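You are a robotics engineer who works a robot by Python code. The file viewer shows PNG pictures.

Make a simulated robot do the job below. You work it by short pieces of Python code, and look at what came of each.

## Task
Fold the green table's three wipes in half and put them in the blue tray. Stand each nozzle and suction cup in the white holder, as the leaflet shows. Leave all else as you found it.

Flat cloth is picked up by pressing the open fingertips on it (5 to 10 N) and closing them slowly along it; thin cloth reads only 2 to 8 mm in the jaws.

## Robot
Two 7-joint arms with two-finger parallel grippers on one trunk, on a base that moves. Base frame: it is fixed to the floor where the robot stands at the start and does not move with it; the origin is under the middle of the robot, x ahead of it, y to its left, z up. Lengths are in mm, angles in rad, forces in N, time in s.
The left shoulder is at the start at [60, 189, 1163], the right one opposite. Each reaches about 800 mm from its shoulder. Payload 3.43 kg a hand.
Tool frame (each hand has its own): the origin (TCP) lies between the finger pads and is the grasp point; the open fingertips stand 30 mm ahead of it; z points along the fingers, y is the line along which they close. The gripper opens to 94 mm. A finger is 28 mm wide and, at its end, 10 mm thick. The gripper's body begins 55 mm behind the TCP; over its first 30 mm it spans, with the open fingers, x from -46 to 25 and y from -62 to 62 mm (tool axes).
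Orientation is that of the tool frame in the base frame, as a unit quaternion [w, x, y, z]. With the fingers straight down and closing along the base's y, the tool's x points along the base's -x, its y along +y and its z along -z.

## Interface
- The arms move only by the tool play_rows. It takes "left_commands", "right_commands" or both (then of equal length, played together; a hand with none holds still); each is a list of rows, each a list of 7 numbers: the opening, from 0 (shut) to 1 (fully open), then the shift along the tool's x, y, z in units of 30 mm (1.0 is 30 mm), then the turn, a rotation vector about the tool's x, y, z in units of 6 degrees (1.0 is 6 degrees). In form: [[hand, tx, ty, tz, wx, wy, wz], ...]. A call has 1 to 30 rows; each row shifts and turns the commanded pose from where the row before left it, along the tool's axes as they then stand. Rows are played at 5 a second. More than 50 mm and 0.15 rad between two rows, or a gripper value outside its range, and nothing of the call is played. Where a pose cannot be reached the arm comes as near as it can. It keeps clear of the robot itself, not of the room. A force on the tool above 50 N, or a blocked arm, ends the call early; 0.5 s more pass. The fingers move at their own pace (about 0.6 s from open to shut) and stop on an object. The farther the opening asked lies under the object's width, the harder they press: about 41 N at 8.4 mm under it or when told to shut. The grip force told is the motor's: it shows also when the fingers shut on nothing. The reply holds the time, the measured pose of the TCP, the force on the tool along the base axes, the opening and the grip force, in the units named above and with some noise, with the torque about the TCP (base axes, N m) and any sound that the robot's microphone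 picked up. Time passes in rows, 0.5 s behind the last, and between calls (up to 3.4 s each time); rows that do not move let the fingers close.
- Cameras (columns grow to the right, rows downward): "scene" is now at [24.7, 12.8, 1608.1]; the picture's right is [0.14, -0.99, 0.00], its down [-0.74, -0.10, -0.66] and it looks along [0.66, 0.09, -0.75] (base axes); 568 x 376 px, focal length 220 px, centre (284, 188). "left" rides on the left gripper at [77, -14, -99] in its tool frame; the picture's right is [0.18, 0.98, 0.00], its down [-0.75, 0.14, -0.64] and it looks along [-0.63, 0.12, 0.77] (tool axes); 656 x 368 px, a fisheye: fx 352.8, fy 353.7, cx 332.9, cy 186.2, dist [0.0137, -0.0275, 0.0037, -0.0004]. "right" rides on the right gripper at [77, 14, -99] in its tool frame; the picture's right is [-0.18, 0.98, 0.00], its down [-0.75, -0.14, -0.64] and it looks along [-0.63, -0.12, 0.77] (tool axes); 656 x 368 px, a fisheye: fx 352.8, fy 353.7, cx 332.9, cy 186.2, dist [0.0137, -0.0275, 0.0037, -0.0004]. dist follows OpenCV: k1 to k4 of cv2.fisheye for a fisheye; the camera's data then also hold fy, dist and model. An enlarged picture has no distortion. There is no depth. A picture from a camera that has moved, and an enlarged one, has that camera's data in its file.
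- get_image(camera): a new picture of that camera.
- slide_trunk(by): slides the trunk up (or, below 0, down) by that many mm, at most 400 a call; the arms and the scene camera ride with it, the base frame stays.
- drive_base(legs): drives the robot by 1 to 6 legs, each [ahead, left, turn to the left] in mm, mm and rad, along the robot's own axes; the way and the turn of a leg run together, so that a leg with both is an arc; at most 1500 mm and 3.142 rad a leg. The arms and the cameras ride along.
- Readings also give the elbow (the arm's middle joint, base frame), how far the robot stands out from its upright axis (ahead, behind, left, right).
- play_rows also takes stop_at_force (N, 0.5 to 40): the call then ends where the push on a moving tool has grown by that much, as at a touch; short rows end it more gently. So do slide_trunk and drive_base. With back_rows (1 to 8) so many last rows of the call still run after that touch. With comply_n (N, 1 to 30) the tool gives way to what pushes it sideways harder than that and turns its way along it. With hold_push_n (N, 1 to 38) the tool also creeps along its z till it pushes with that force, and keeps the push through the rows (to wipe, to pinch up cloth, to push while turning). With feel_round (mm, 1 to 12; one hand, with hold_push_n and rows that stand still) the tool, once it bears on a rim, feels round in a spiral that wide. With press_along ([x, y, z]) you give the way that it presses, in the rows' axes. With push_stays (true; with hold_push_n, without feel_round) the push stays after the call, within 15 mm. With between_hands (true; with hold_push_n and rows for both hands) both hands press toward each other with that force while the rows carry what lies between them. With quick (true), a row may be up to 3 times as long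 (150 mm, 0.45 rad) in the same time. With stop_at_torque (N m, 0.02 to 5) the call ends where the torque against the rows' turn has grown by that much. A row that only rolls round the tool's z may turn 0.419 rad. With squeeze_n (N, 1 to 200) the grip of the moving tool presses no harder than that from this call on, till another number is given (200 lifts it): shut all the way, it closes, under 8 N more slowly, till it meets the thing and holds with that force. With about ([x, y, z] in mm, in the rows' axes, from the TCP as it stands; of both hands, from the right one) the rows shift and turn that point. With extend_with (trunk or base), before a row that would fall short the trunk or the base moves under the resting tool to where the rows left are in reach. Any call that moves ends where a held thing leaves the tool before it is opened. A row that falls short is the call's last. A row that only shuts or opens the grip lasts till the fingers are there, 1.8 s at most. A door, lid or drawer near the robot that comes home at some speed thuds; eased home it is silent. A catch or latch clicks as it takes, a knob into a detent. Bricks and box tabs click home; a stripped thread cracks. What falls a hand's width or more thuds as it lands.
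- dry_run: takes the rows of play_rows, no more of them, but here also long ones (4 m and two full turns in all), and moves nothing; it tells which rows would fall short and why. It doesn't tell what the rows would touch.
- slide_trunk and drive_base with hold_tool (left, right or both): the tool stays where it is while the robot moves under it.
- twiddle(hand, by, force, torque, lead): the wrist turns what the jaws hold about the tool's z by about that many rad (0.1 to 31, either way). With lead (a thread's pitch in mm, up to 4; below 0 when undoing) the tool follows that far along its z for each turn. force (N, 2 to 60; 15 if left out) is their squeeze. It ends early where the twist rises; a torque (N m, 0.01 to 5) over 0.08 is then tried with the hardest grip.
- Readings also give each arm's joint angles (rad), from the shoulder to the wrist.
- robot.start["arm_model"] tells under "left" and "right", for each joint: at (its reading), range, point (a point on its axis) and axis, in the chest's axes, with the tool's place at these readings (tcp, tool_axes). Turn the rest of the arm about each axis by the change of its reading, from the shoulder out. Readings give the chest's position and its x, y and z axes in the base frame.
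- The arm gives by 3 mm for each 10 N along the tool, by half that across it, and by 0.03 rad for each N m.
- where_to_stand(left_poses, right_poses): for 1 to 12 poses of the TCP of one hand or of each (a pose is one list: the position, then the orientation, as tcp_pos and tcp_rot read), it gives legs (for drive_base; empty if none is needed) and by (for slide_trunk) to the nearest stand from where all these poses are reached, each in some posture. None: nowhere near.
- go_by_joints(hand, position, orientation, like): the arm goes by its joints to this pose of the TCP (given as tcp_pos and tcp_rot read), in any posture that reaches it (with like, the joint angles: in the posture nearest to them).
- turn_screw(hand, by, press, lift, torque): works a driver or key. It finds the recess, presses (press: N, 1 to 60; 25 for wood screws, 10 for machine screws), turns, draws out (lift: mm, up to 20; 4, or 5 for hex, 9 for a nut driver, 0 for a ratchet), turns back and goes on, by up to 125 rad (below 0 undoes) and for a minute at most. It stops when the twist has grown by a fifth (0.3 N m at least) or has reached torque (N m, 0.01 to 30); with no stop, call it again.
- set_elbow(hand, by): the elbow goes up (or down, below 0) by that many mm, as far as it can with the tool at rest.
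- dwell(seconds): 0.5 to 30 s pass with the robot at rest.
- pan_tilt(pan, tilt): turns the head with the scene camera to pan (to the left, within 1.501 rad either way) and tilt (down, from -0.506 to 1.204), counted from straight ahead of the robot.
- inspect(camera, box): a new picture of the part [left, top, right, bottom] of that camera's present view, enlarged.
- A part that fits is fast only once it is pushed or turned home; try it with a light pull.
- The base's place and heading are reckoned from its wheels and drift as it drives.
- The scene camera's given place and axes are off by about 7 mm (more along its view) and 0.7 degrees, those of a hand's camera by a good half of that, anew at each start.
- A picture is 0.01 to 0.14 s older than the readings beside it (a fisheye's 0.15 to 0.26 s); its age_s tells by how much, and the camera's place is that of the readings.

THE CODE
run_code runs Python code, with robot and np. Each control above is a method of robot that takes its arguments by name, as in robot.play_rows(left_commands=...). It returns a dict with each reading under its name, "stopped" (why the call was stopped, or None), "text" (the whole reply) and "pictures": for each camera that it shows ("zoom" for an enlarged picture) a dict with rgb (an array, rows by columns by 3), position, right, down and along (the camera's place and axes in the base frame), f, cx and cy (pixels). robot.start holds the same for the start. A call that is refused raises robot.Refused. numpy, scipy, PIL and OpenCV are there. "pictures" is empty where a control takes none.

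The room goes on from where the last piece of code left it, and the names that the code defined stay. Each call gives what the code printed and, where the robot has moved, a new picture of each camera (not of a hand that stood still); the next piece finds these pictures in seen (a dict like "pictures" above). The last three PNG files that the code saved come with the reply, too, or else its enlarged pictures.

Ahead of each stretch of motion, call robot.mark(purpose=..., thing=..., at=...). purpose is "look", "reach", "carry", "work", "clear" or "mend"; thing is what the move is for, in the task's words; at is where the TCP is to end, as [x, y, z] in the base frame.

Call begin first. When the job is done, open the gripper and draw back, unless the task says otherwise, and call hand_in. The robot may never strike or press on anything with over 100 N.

Request:
begin()

```text
The code runs in /workdir/runs/start0.
clock: 0.0
left_tcp_pos: [364.8, 358.4, 1126.7]
left_tcp_rot: [-0.003, -0.003, 1.0, 0.003]
left_contact_force: [0.0, 0.0, 0.0]
left_wrist_torque: [0.0, 0.0, 0.0]
left_grip_width: 94.0
left_grip_force: 0.0
left_joint angles: [0.503, 0.166, 0.14, 1.883, -0.009, 0.956, -0.49]
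left_elbow: [153.9, 240.1, 1461.0]
right_tcp_pos: [347.9, -33.5, 1071.9]
right_tcp_rot: [0.002, -0.002, 1.0, 0.004]
right_contact_force: [0.0, 0.0, 0.0]
right_wrist_torque: [0.0, 0.0, 0.0]
right_grip_width: 94.0
right_grip_force: 0.0
right_joint angles: [-0.49, 0.115, 0.302, 1.974, 0.007, 0.742, 0.482]
right_elbow: [161.1, -134.9, 1452.1]
trunk travel left (down, up): [-735.0, 255.0]
robot x, y, heading: [2.5, 1.2, 0.002]
stands out: [420.0, 230.0, 420.0, 280.0]
chest position: [1.2, 0.9, 1163.1]
chest axes: [[1.0, 0.0, -0.001], [0.0, 1.0, -0.0008], [0.001, 0.0008, 1.0]]
head pan, tilt: [0.136, 0.845]
at 0 s; pictures: scene, right, left
```

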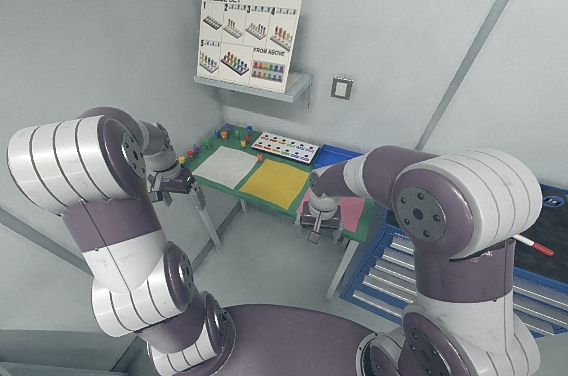

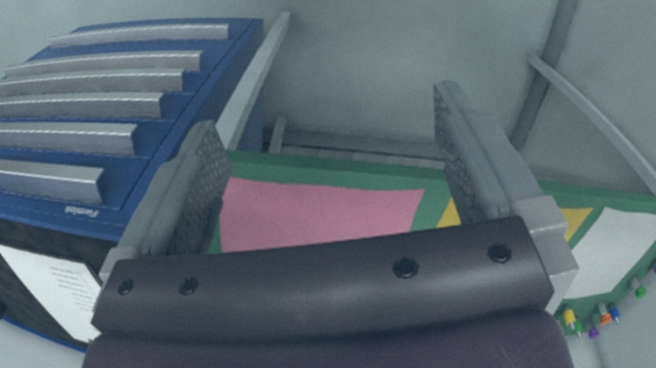

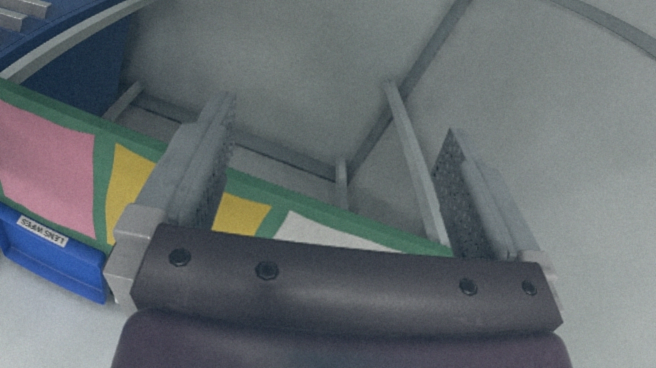

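```python
import os
from PIL import Image
print(os.getcwd(), robot.start.keys())
print(robot.start['pictures']['scene'].keys())
for k,v in robot.start['pictures']['scene'].items():
    if k!='rgb': print(k,v)
a=robot.inspect(camera='scene', box=[185,0,315,100])
b=robot.inspect(camera='scene', box=[170,110,300,200])
c=robot.inspect(camera='scene', box=[240,120,390,240])
print(a['text'])
print({k:v for k,v in a['pictures']['zoom'].items() if k!='rgb'}, a['pictures']['zoom']['rgb'].shape)
```

```text
/workdir/runs/start0 dict_keys(['stopped', 'text', 'clock', 'left_tcp_pos', 'left_tcp_rot', 'left_contact_force', 'left_wrist_torque', 'left_grip_width', 'left_grip_force', 'left_joint angles', 'left_elbow', 'right_tcp_pos', 'right_tcp_rot', 'right_contact_force', 'right_wrist_torque', 'right_grip_width', 'right_grip_force', 'right_joint angles', 'right_elbow', 'trunk travel left (down, up)', 'robot x, y, heading', 'stands out', 'chest position', 'chest axes', 'head pan, tilt', 'pictures', 'arm_model'])
dict_keys(['position', 'right', 'down', 'along', 'f', 'cx', 'cy', 'age_s', 'rgb'])
position [  24.7   12.8 1608.1]
right [ 1.361e-01 -9.907e-01  7.000e-04]
down [-0.7413 -0.1023 -0.6634]
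along [ 0.6573  0.0898 -0.7483]
f 219.7
cx 284.0
cy 188.0
age_s 0.035
3.76 times; it has an f, cx and cy of its own
{'position': array([  24.7,   12.8, 1608.1]), 'right': array([ 1.361e-01, -9.907e-01,  7.000e-04]), 'down': array([-0.7413, -0.1023, -0.6634]), 'along': array([ 0.6573,  0.0898, -0.7483]), 'f': 826.1, 'cx': 411.8, 'cy': 706.9, 'age_s': 0.035} (376, 568, 3)
at 0 s; pictures: 002_zoom.png, 003_zoom.png, 004_zoom.png
```

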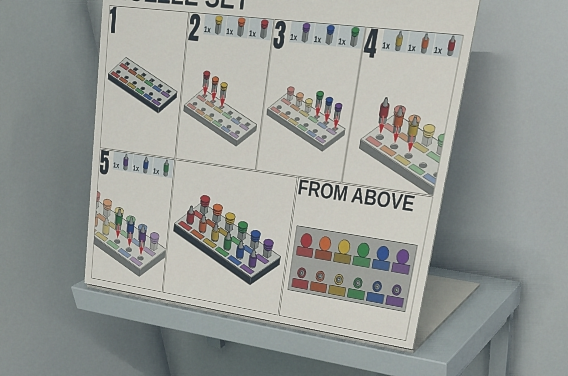

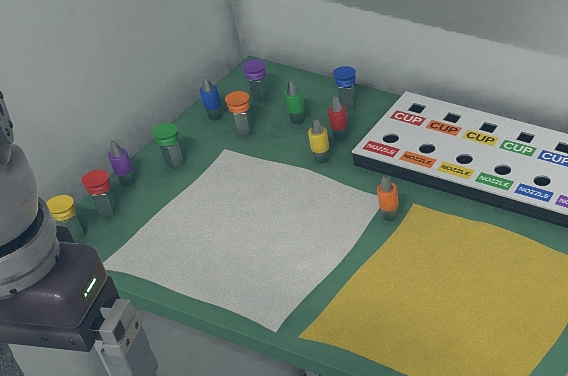

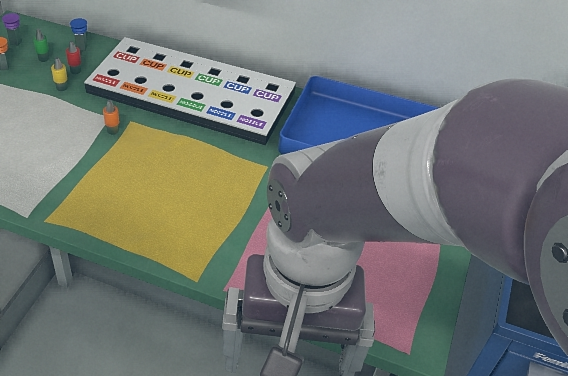

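```python
def zoom(cam, box, name=None, up=2):
    r=robot.inspect(camera=cam, box=box)
    p=r['pictures']['zoom']
    if name:
        im=Image.fromarray(p['rgb'].astype(np.uint8))
        im=im.resize((im.width*up,im.height*up),Image.LANCZOS); im.save(name)
    return p
a=zoom('scene',[195,0,290,48],'a.png')
b=zoom('scene',[195,35,290,98],'b.png')
c=zoom('scene',[250,0,320,46],'c.png')
```

```text
at 0 s; pictures: a.png, b.png, c.png
```

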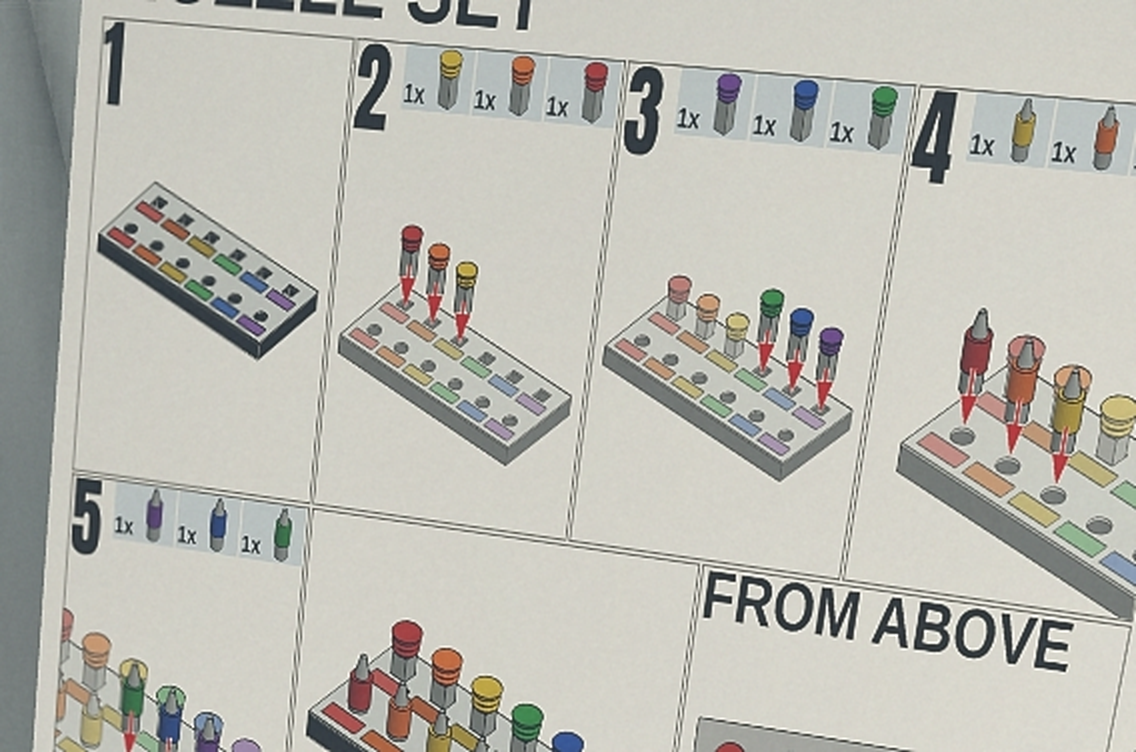

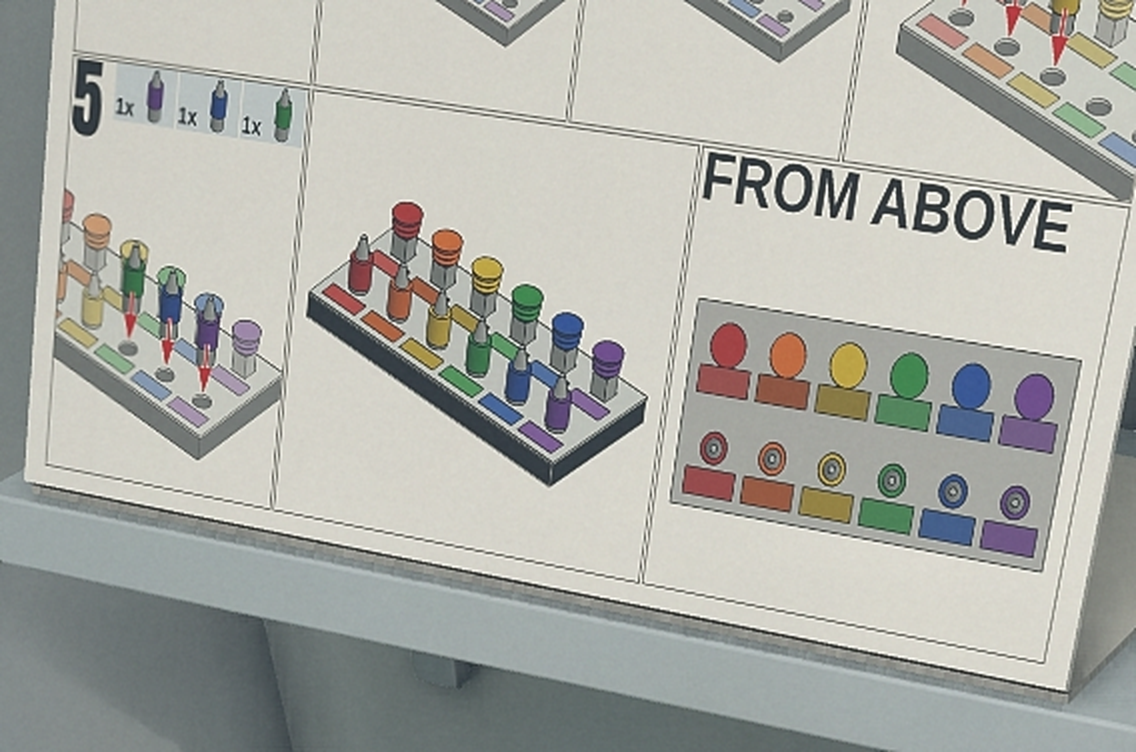

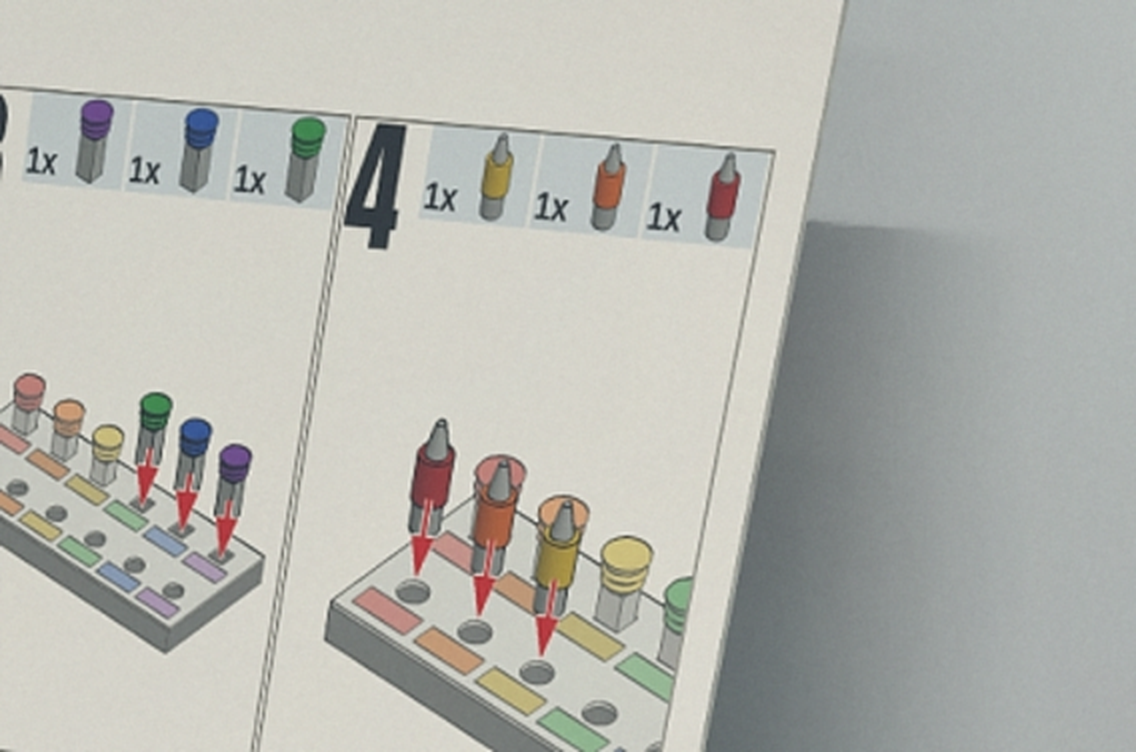

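```python
a=zoom('scene',[170,115,265,178],'a.png')
b=zoom('scene',[240,120,335,183],'b.png')
c=zoom('scene',[285,130,395,250],'c.png')
Z0={'a':a,'b':b,'c':c}
for p in (a,b,c): print({k:v for k,v in p.items() if k!='rgb'}, p['rgb'].shape)
for cam in ('left','right'):
    print({k:v for k,v in robot.start['pictures'][cam].items() if k!='rgb'})
print(robot.start['arm_model'])
```

```text
{'position': array([  24.7,   12.8, 1608.1]), 'right': array([ 1.361e-01, -9.907e-01,  7.000e-04]), 'down': array([-0.7413, -0.1023, -0.6634]), 'along': array([ 0.6573,  0.0898, -0.7483]), 'f': 1311.2, 'cx': 680.9, 'cy': 435.7, 'age_s': 0.035} (376, 568, 3)
{'position': array([  24.7,   12.8, 1608.1]), 'right': array([ 1.361e-01, -9.907e-01,  7.000e-04]), 'down': array([-0.7413, -0.1023, -0.6634]), 'along': array([ 0.6573,  0.0898, -0.7483]), 'f': 1311.2, 'cx': 263.1, 'cy': 405.8, 'age_s': 0.035} (376, 568, 3)
{'position': array([  24.7,   12.8, 1608.1]), 'right': array([ 1.361e-01, -9.907e-01,  7.000e-04]), 'down': array([-0.7413, -0.1023, -0.6634]), 'along': array([ 0.6573,  0.0898, -0.7483]), 'f': 688.4, 'cx': 108.5, 'cy': 181.7, 'age_s': 0.035} (376, 568, 3)
{'position': array([ 287.7,  342.7, 1226.7]), 'right': array([-0.1903,  0.9817,  0.0072]), 'down': array([0.7574, 0.1421, 0.6374]), 'along': array([ 0.6246,  0.1268, -0.7705]), 'f': 352.8, 'cx': 332.9, 'cy': 186.2, 'fy': 353.7, 'dist': array([ 0.0137, -0.0275,  0.0037, -0.0004]), 'model': 'fisheye', 'age_s': 0.163}
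{'position': array([ 270. ,  -19.4, 1171.8]), 'right': array([0.1797, 0.9837, 0.0078]), 'down': array([ 0.7523, -0.1426,  0.6432]), 'along': array([ 0.6339, -0.1097, -0.7656]), 'f': 352.8, 'cx': 332.9, 'cy': 186.2, 'fy': 353.7, 'dist': array([ 0.0137, -0.0275,  0.0037, -0.0004]), 'model': 'fisheye', 'age_s': 0.195}
{'left': {'at': [0.50265, 0.16598, 0.13945, 1.88251, -0.00942, 0.95574, -0.49079], 'range': [[-2.25147, 2.25147], [-0.31416, 2.70526], [-0.45379, 1.65806], [0.03491, 2.56563], [-2.86234, 2.86234], [-2.00713, 0.95993], [-3.00197, 3.00197]], 'point': [[58.9, 188.0, -99.4], [58.8, 187.9, 0.6], [81.7, 200.4, 157.2], [152.3, 239.2, 298.3], [231.8, 282.9, 276.6], [363.3, 355.3, 170.4], [363.0, 355.7, 100.4]], 'axis': [[-0.001, -0.0008, 1.0], [-0.4818, 0.8763, 0.0002], [-0.4818, 0.8763, 0.0002], [-0.4818, 0.8763, 0.0002], [-0.7152, -0.3934, 0.5777], [-0.477, 0.8789, 0.0079], [0.0044, -0.0065, 1.0]], 'slides': [False, False, False, False, False, False, False], 'tcp': [362.4, 356.6, -34.6], 'tool_axes': [[-1.0, -0.0065, 0.0044], [-0.0064, 1.0, 0.0066], [-0.0044, 0.0065, -1.0]]}, 'right': {'at': [-0.49131, 0.11537, 0.30247, 1.97362, 0.00646, 0.74229, 0.48223], 'range': [[-2.25147, 2.25147], [-0.31416, 2.70526], [-0.45379, 1.65806], [0.03491, 2.56563], [-2.86234, 2.86234], [-2.00713, 0.95993], [-3.00197, 3.00197]], 'point': [[58.9, -189.7, -99.7], [58.8, -189.8, 0.3], [74.8, -181.3, 158.0], [159.4, -136.0, 289.2], [233.8, -96.2, 249.6], [344.5, -36.9, 115.2], [344.9, -36.3, 45.2]], 'axis': [[0.001, 0.0008, -1.0], [-0.4717, 0.8817, 0.0002], [-0.4717, 0.8817, 0.0002], [-0.4717, 0.8817, 0.0002], [0.6018, 0.3222, -0.7308], [-0.4676, 0.8839, 0.0046], [0.0058, 0.0083, -0.9999]], 'slides': [False, False, False, False, False, False, False], 'tcp': [345.7, -35.2, -89.8], 'tool_axes':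 [[-1.0, -0.0043, -0.0059], [-0.0044, 1.0, 0.0083], [0.0058, 0.0083, -0.9999]]}}
at 0 s; pictures: a.png, b.png, c.png
```

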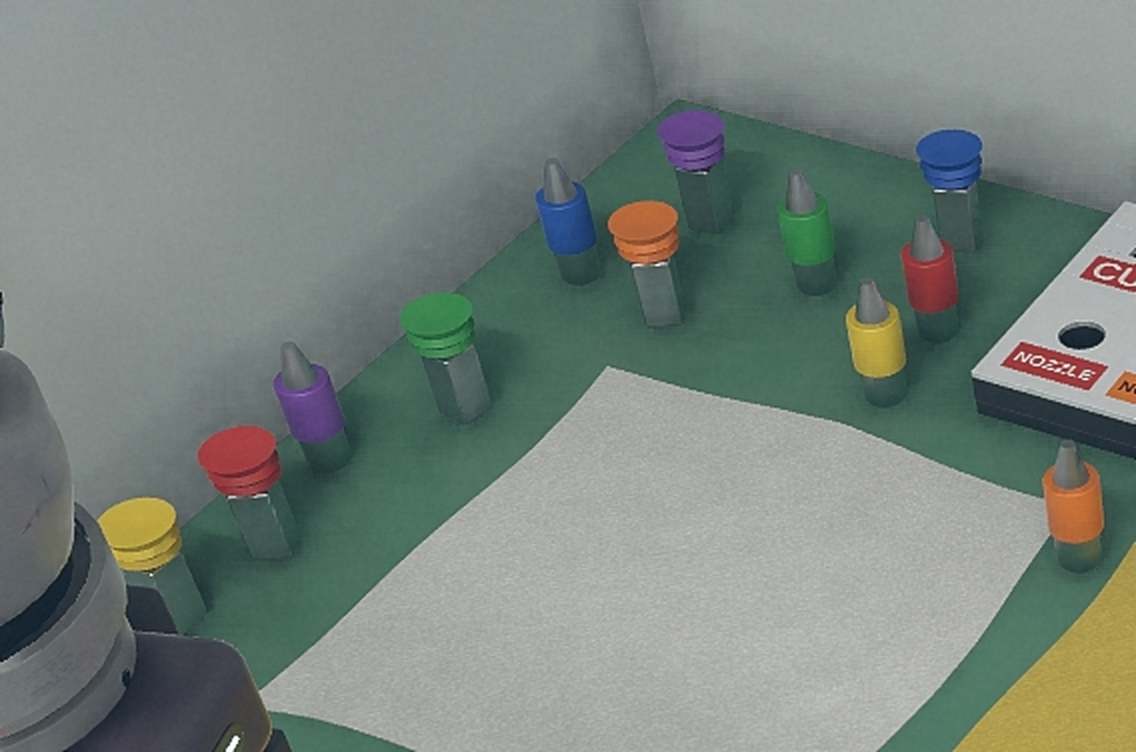

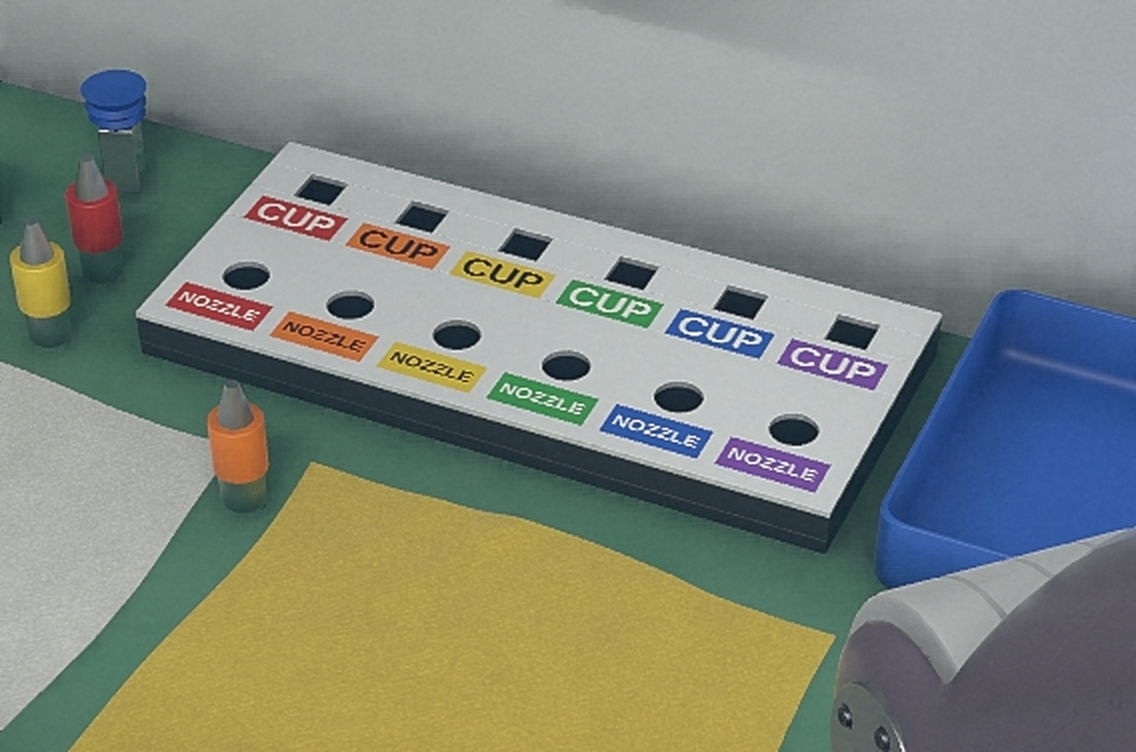

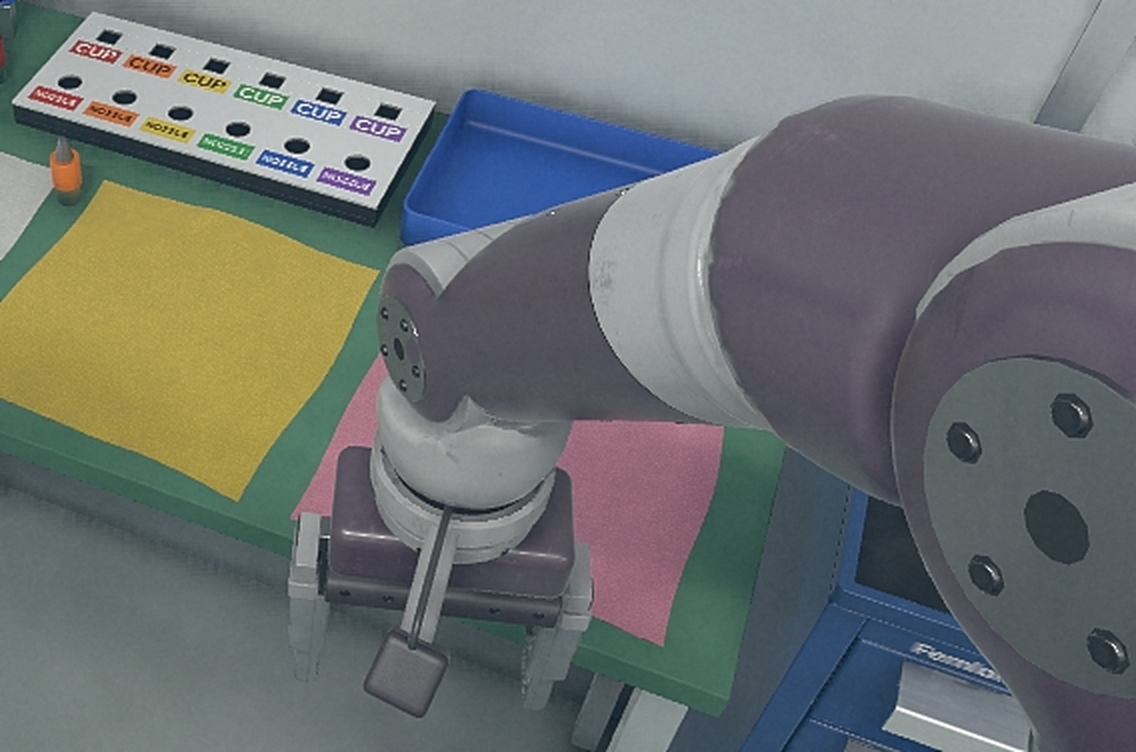

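```python
import cv2
from scipy.spatial.transform import Rotation as Rot
def ray(p,u,v):
    if p.get('model')=='fisheye':
        K=np.array([[p['f'],0,p['cx']],[0,p['fy'],p['cy']],[0,0,1.]])
        xy=cv2.fisheye.undistortPoints(np.array([[[u,v]]],float),K,np.array(p['dist'],float))[0,0]
    else:
        xy=((u-p['cx'])/p['f'],(v-p['cy'])/p['f'])
    d=np.array(p['right'])*xy[0]+np.array(p['down'])*xy[1]+np.array(p['along'])
    return np.array(p['position'],float), d/np.linalg.norm(d)
def onz(p,u,v,z):
    o,d=ray(p,u,v); return o+d*(z-o[2])/d[2]
def tri(rays):
    A=np.zeros((3,3));b=np.zeros(3)
    for o,d in rays:
        M=np.eye(3)-np.outer(d,d);A+=M;b+=M@o
    x=np.linalg.solve(A,b)
    return x,[round(float(np.linalg.norm(np.cross(x-o,d))),1) for o,d in rays]
def proj(p,X):
    X=np.array(X,float)-p['position']
    c=np.array([X@p['right'],X@p['down'],X@p['along']])
    if p.get('model')=='fisheye':
        r=np.hypot(c[0],c[1]);th=np.arctan2(r,c[2]);k=p['dist']
        td=th*(1+k[0]*th**2+k[1]*th**4+k[2]*th**6+k[3]*th**8)
        return np.array([p['cx']+p['f']*td*c[0]/r,p['cy']+p['fy']*td*c[1]/r])
    return np.array([p['cx']+p['f']*c[0]/c[2],p['cy']+p['f']*c[1]/c[2]])
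np.set_printoptions(precision=1,suppress=True)
zr=zoom('right',[200,130,460,280],'a.png')
zr2=zoom('right',[480,180,656,350],'b.png')
zl=zoom('left',[0,70,330,310],'c.png')
for p in (zr,zr2,zl): print(p['f'],p['cx'],p['cy'],p['rgb'].shape, p['along'])
```

```text
830.0 335.8 279.3 (656, 656, 3) [ 0.6 -0.1 -0.8]
608.8 -269.4 101.6 (656, 656, 3) [ 0.6 -0.1 -0.8]
433.6 659.3 319.1 (656, 656, 3) [ 0.6  0.1 -0.8]
at 0 s; pictures: a.png, b.png, c.png
```

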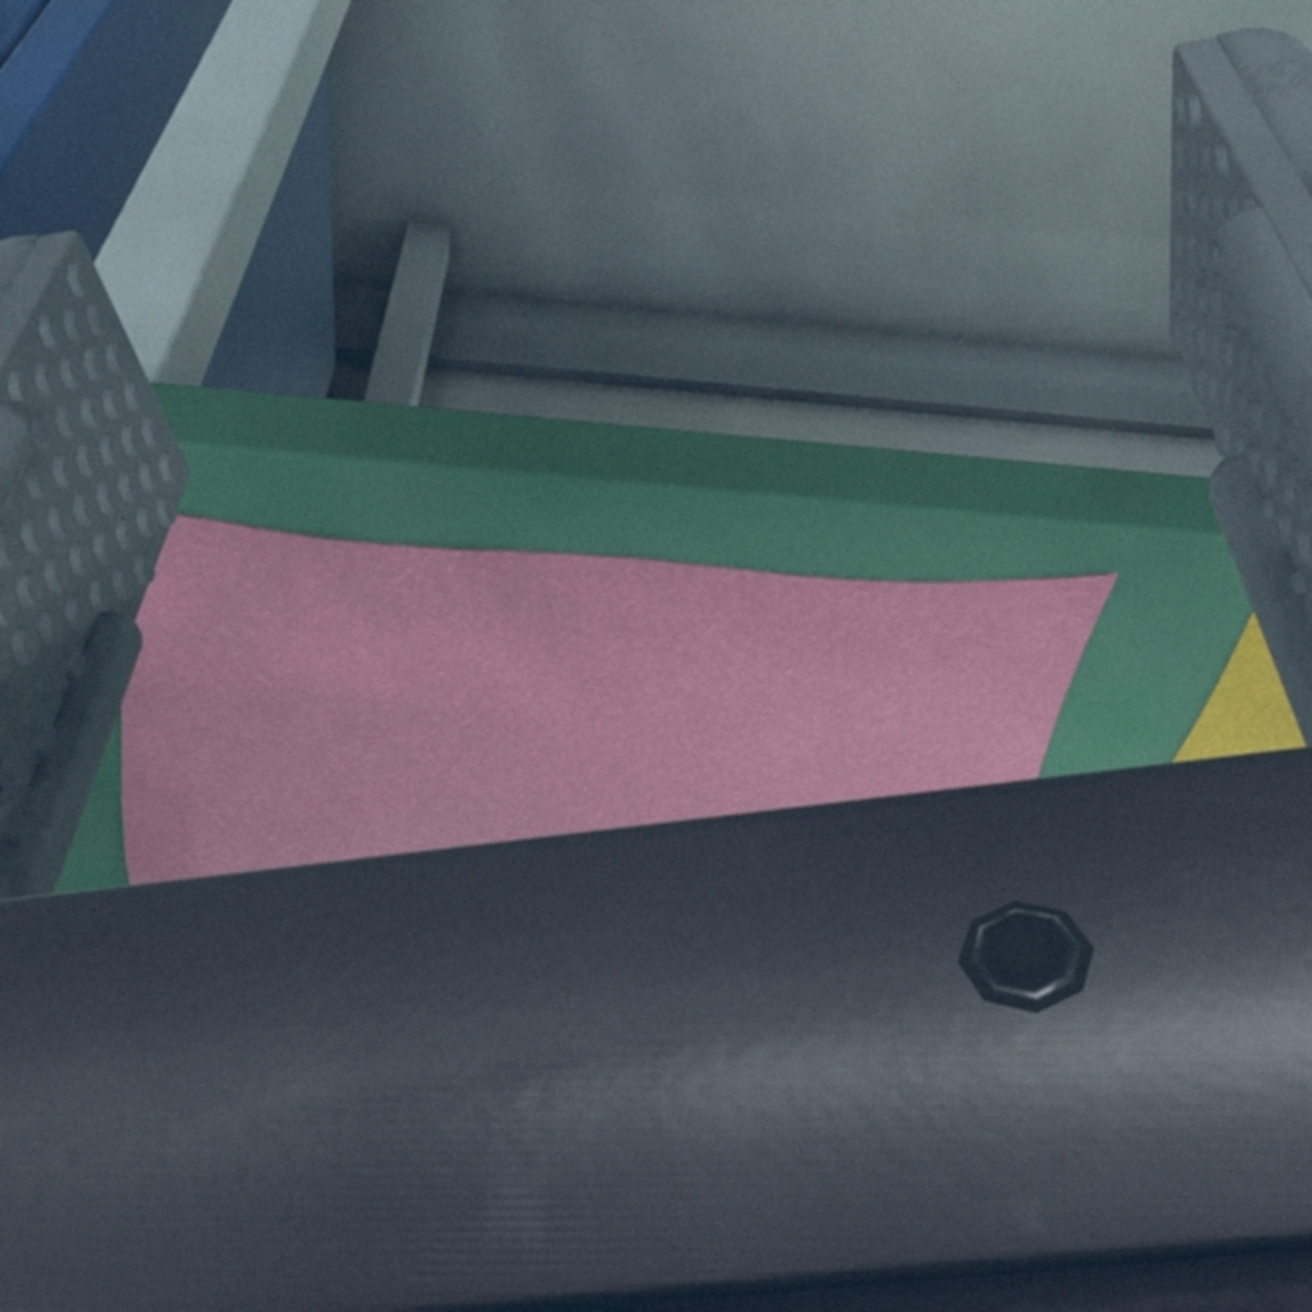

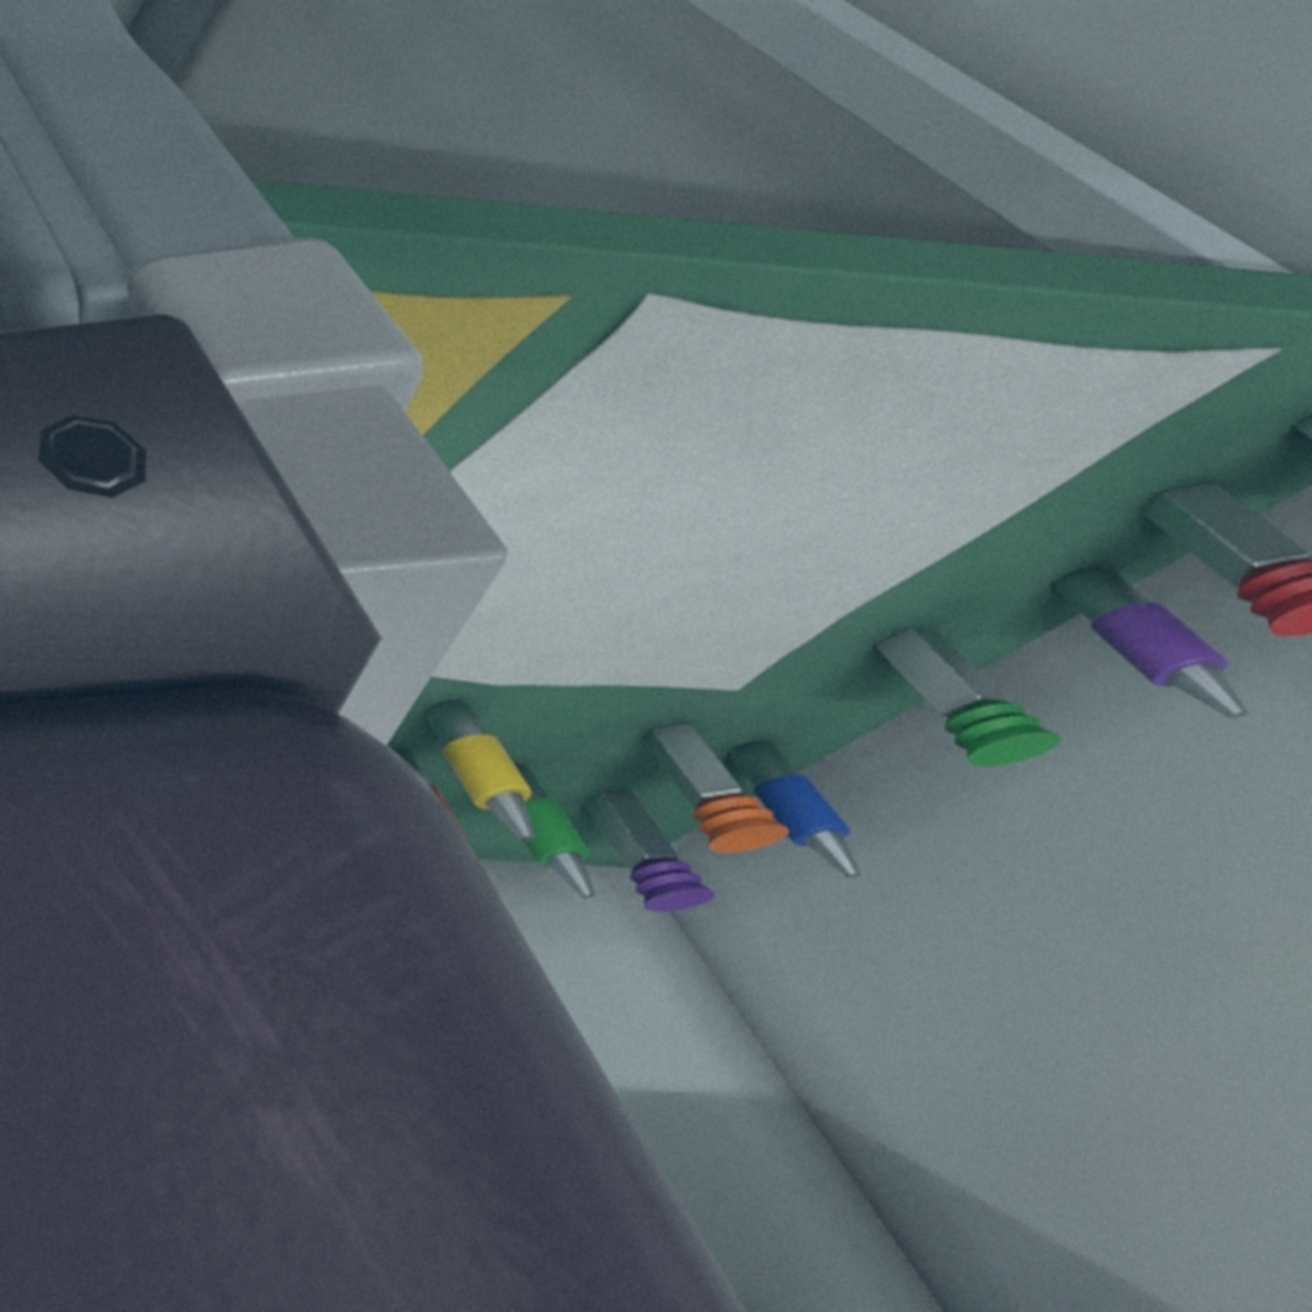

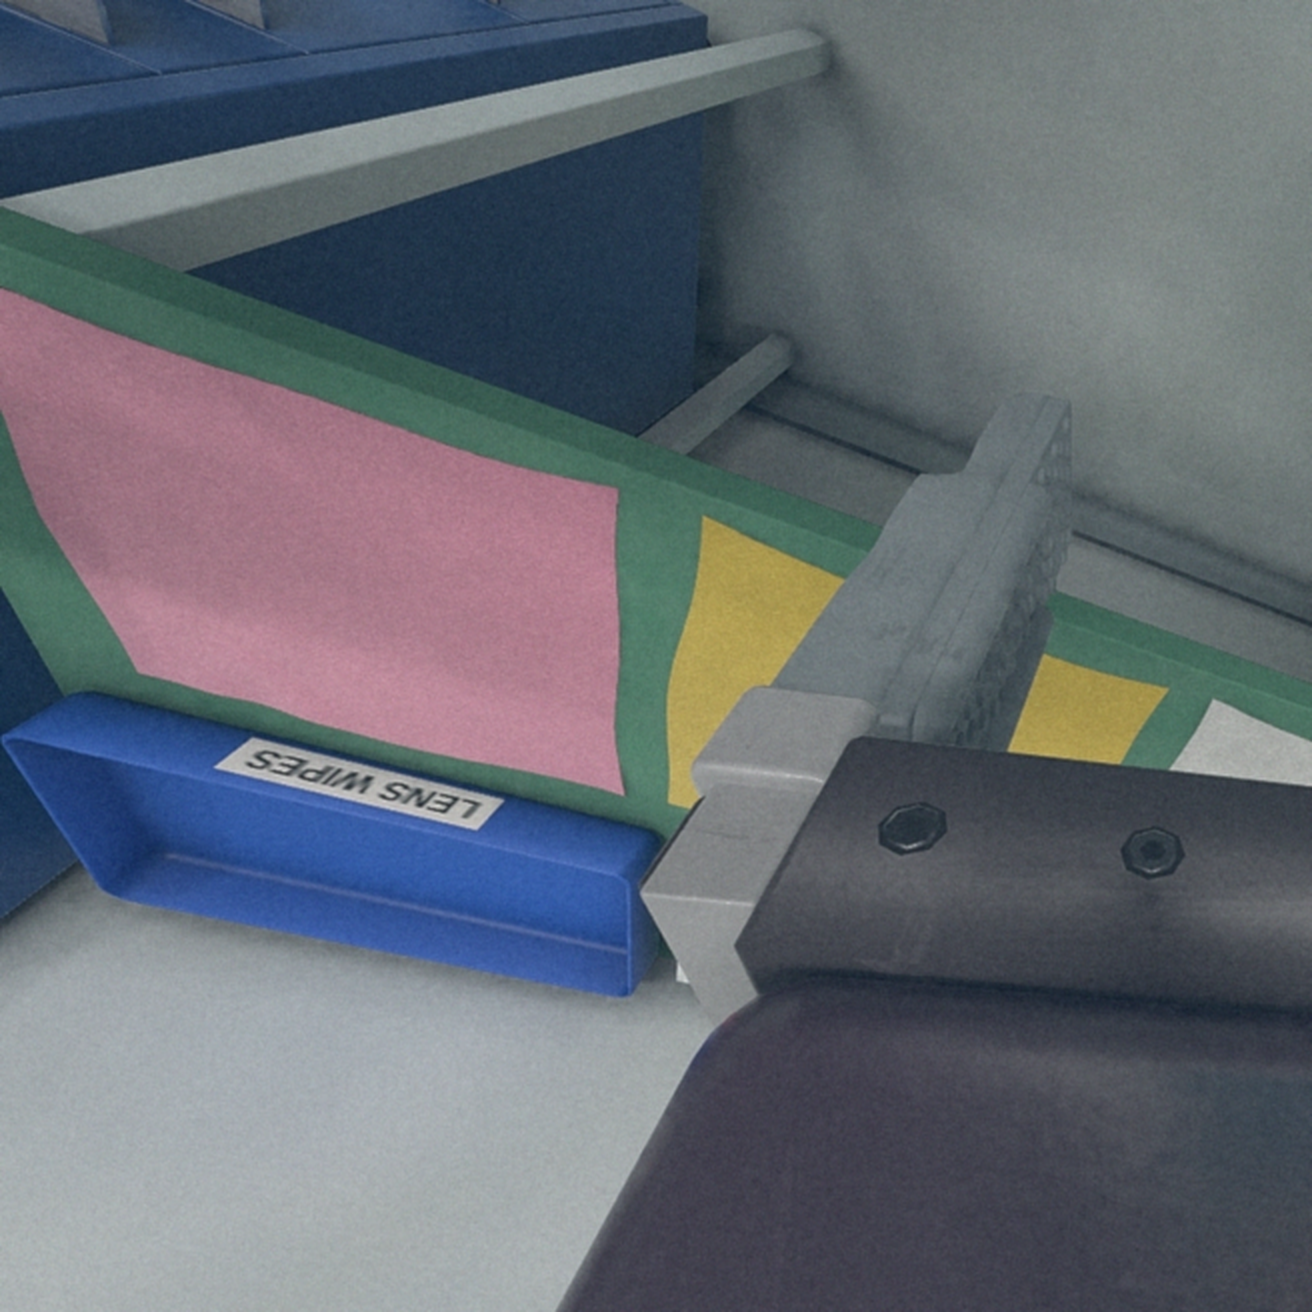

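```python
def R2(p,u,v): return ray(p,u/2,v/2)
A,B,C=Z0['a'],Z0['b'],Z0['c']
print('pinkNL',tri([R2(zr,1117,573),R2(zl,617,489)]),tri([R2(zr,1117,573),R2(zl,617,489),R2(C,292,518)]))
print('yelNR',tri([R2(zl,703,516),R2(C,238,501)]))
print('yelNL',tri([R2(zr2,572,296),R2(zl,1168,688)]))
print('whNR',tri([R2(zr2,649,294),R2(zl,1213,699)]))
print('whFL',tri([R2(zr2,739,689),R2(A,608,367)]))
print('pinkNR',tri([R2(zr,178,516),R2(C,664,646)]))
print('tip yel',tri([R2(zr2,528,835),R2(A,867,283)]))
print('tip grn',tri([R2(zr2,588,893),R2(A,796,175)]))
print('tip blue',tri([R2(zr2,853,873),R2(A,553,162)]))
print('tip purple',tri([R2(zr2,1238,711),R2(A,289,346)]))
print('cup grn',tri([R2(zr2,1014,747),R2(A,437,313)]))
print('cup or',tri([R2(zr2,747,838),R2(A,643,219)]))
print('cup pu',tri([R2(zr2,679,900),R2(A,692,128)]))
```

```text
pinkNL (array([565.4,  46.2, 846.9]), [0.2, 0.2]) (array([567.6,  41.7, 842.9]), [5.2, 1.6, 6.4])
yelNR (array([583.6,  74.3, 832.4]), [1.3, 1.3])
yelNL (array([645.4, 324.2, 856.3]), [3.2, 3.2])
whNR (array([649.1, 351. , 856.6]), [3.2, 3.2])
whFL (array([905.1, 469.7, 888.9]), [0.6, 0.6])
pinkNR (array([ 554.9, -227.1,  764.7]), [5.6, 5.6])
tip yel (array([909. , 346.1, 942.7]), [1.2, 1.2])
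tip grn (array([981.2, 397.2, 943.8]), [0.8, 0.8])
tip blue (array([972.9, 505.1, 946.2]), [0.6, 0.6])
tip purple (array([829.9, 566.4, 947. ]), [0.2, 0.2])
cup grn (array([871.4, 522.1, 937.3]), [0.6, 0.6])
cup or (array([951.1, 458.8, 935.7]), [0.5, 0.5])
cup pu (array([1021.3,  458.5,  936.8]), [0.7, 0.7])
at 0 s; pictures: none, as the robot has not moved
```

```python
S=robot.start['pictures']['scene']
for z in (855,875):
    print('z',z)
    for n,(p,u,v) in dict(tabFL=(A,680,98),whFL=(A,608,367),whNL=(A,255,695),holNLbot=(B,141,352),holNRbot=(B,826,551),yelFL=(B,311,462),yelFR=(B,835,634),yelNR=(C,238,501),pinkNL=(C,292,518),pinkNR=(C,664,646),tabNR=(C,724,700),trayNLbot=(B,885,585),tabFar=(B,960,335)).items():
        print(n,onz(p,u/2,v/2,z))
    for n,(u,v) in dict(pinkNL=(617,489),pinkFL=(625,795),pinkFR=(138,671),trayFR=(80,693),trayFL=(655,832)).items(): print('L',n,onz(zl,u/2,v/2,z))
d=zoom('scene',[130,50,330,200],'a.png')
e=zoom('scene',[100,140,420,376],'b.png')
f=zoom('left',[330,0,656,330],'c.png')
```

```text
z 855
tabFL [1169.7  527.1  855. ]
whFL [947.4 491.  855. ]
whNL [719.8 563.5 855. ]
holNLbot [938.7 314.5 855. ]
holNRbot [848.7  -1.9 855. ]
yelFL [874.8 223.6 855. ]
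yelFR [799.5  -8.5 855. ]
yelNR [565.8  72.4 855. ]
pinkNL [556.9  35.1 855. ]
pinkNR [ 492.6 -202.5  855. ]
tabNR [ 460.1 -235.4  855. ]
trayNLbot [831.3 -27.4 855. ]
tabFar [1002.1  -53.8  855. ]
L pinkNL [559.7  52.4 855. ]
L pinkFL [801.5 -13.1 855. ]
L pinkFR [ 736.1 -249.3  855. ]
L trayFR [ 761.7 -293.   855. ]
L trayFL [838.9  -5.  855. ]
z 875
tabFL [1139.3  513.5  875. ]
whFL [922.9 478.3 875. ]
whNL [701.3 548.9 875. ]
holNLbot [914.5 306.5 875. ]
holNRbot [826.8  -1.5 875. ]
yelFL [852.3 218.  875. ]
yelFR [778.9  -8.  875. ]
yelNR [551.4  70.8 875. ]
pinkNL [542.8  34.5 875. ]
pinkNR [ 480.1 -196.8  875. ]
tabNR [ 448.5 -228.8  875. ]
trayNLbot [809.9 -26.4 875. ]
tabFar [976.1 -52.  875. ]
L pinkNL [545.   68.1 875. ]
L pinkFL [773.9   6.1 875. ]
L pinkFR [ 712.  -217.4  875. ]
L trayFR [ 736.2 -258.8  875. ]
L trayFL [809.2  13.7 875. ]
at 0 s; pictures: a.png, b.png, c.png
```

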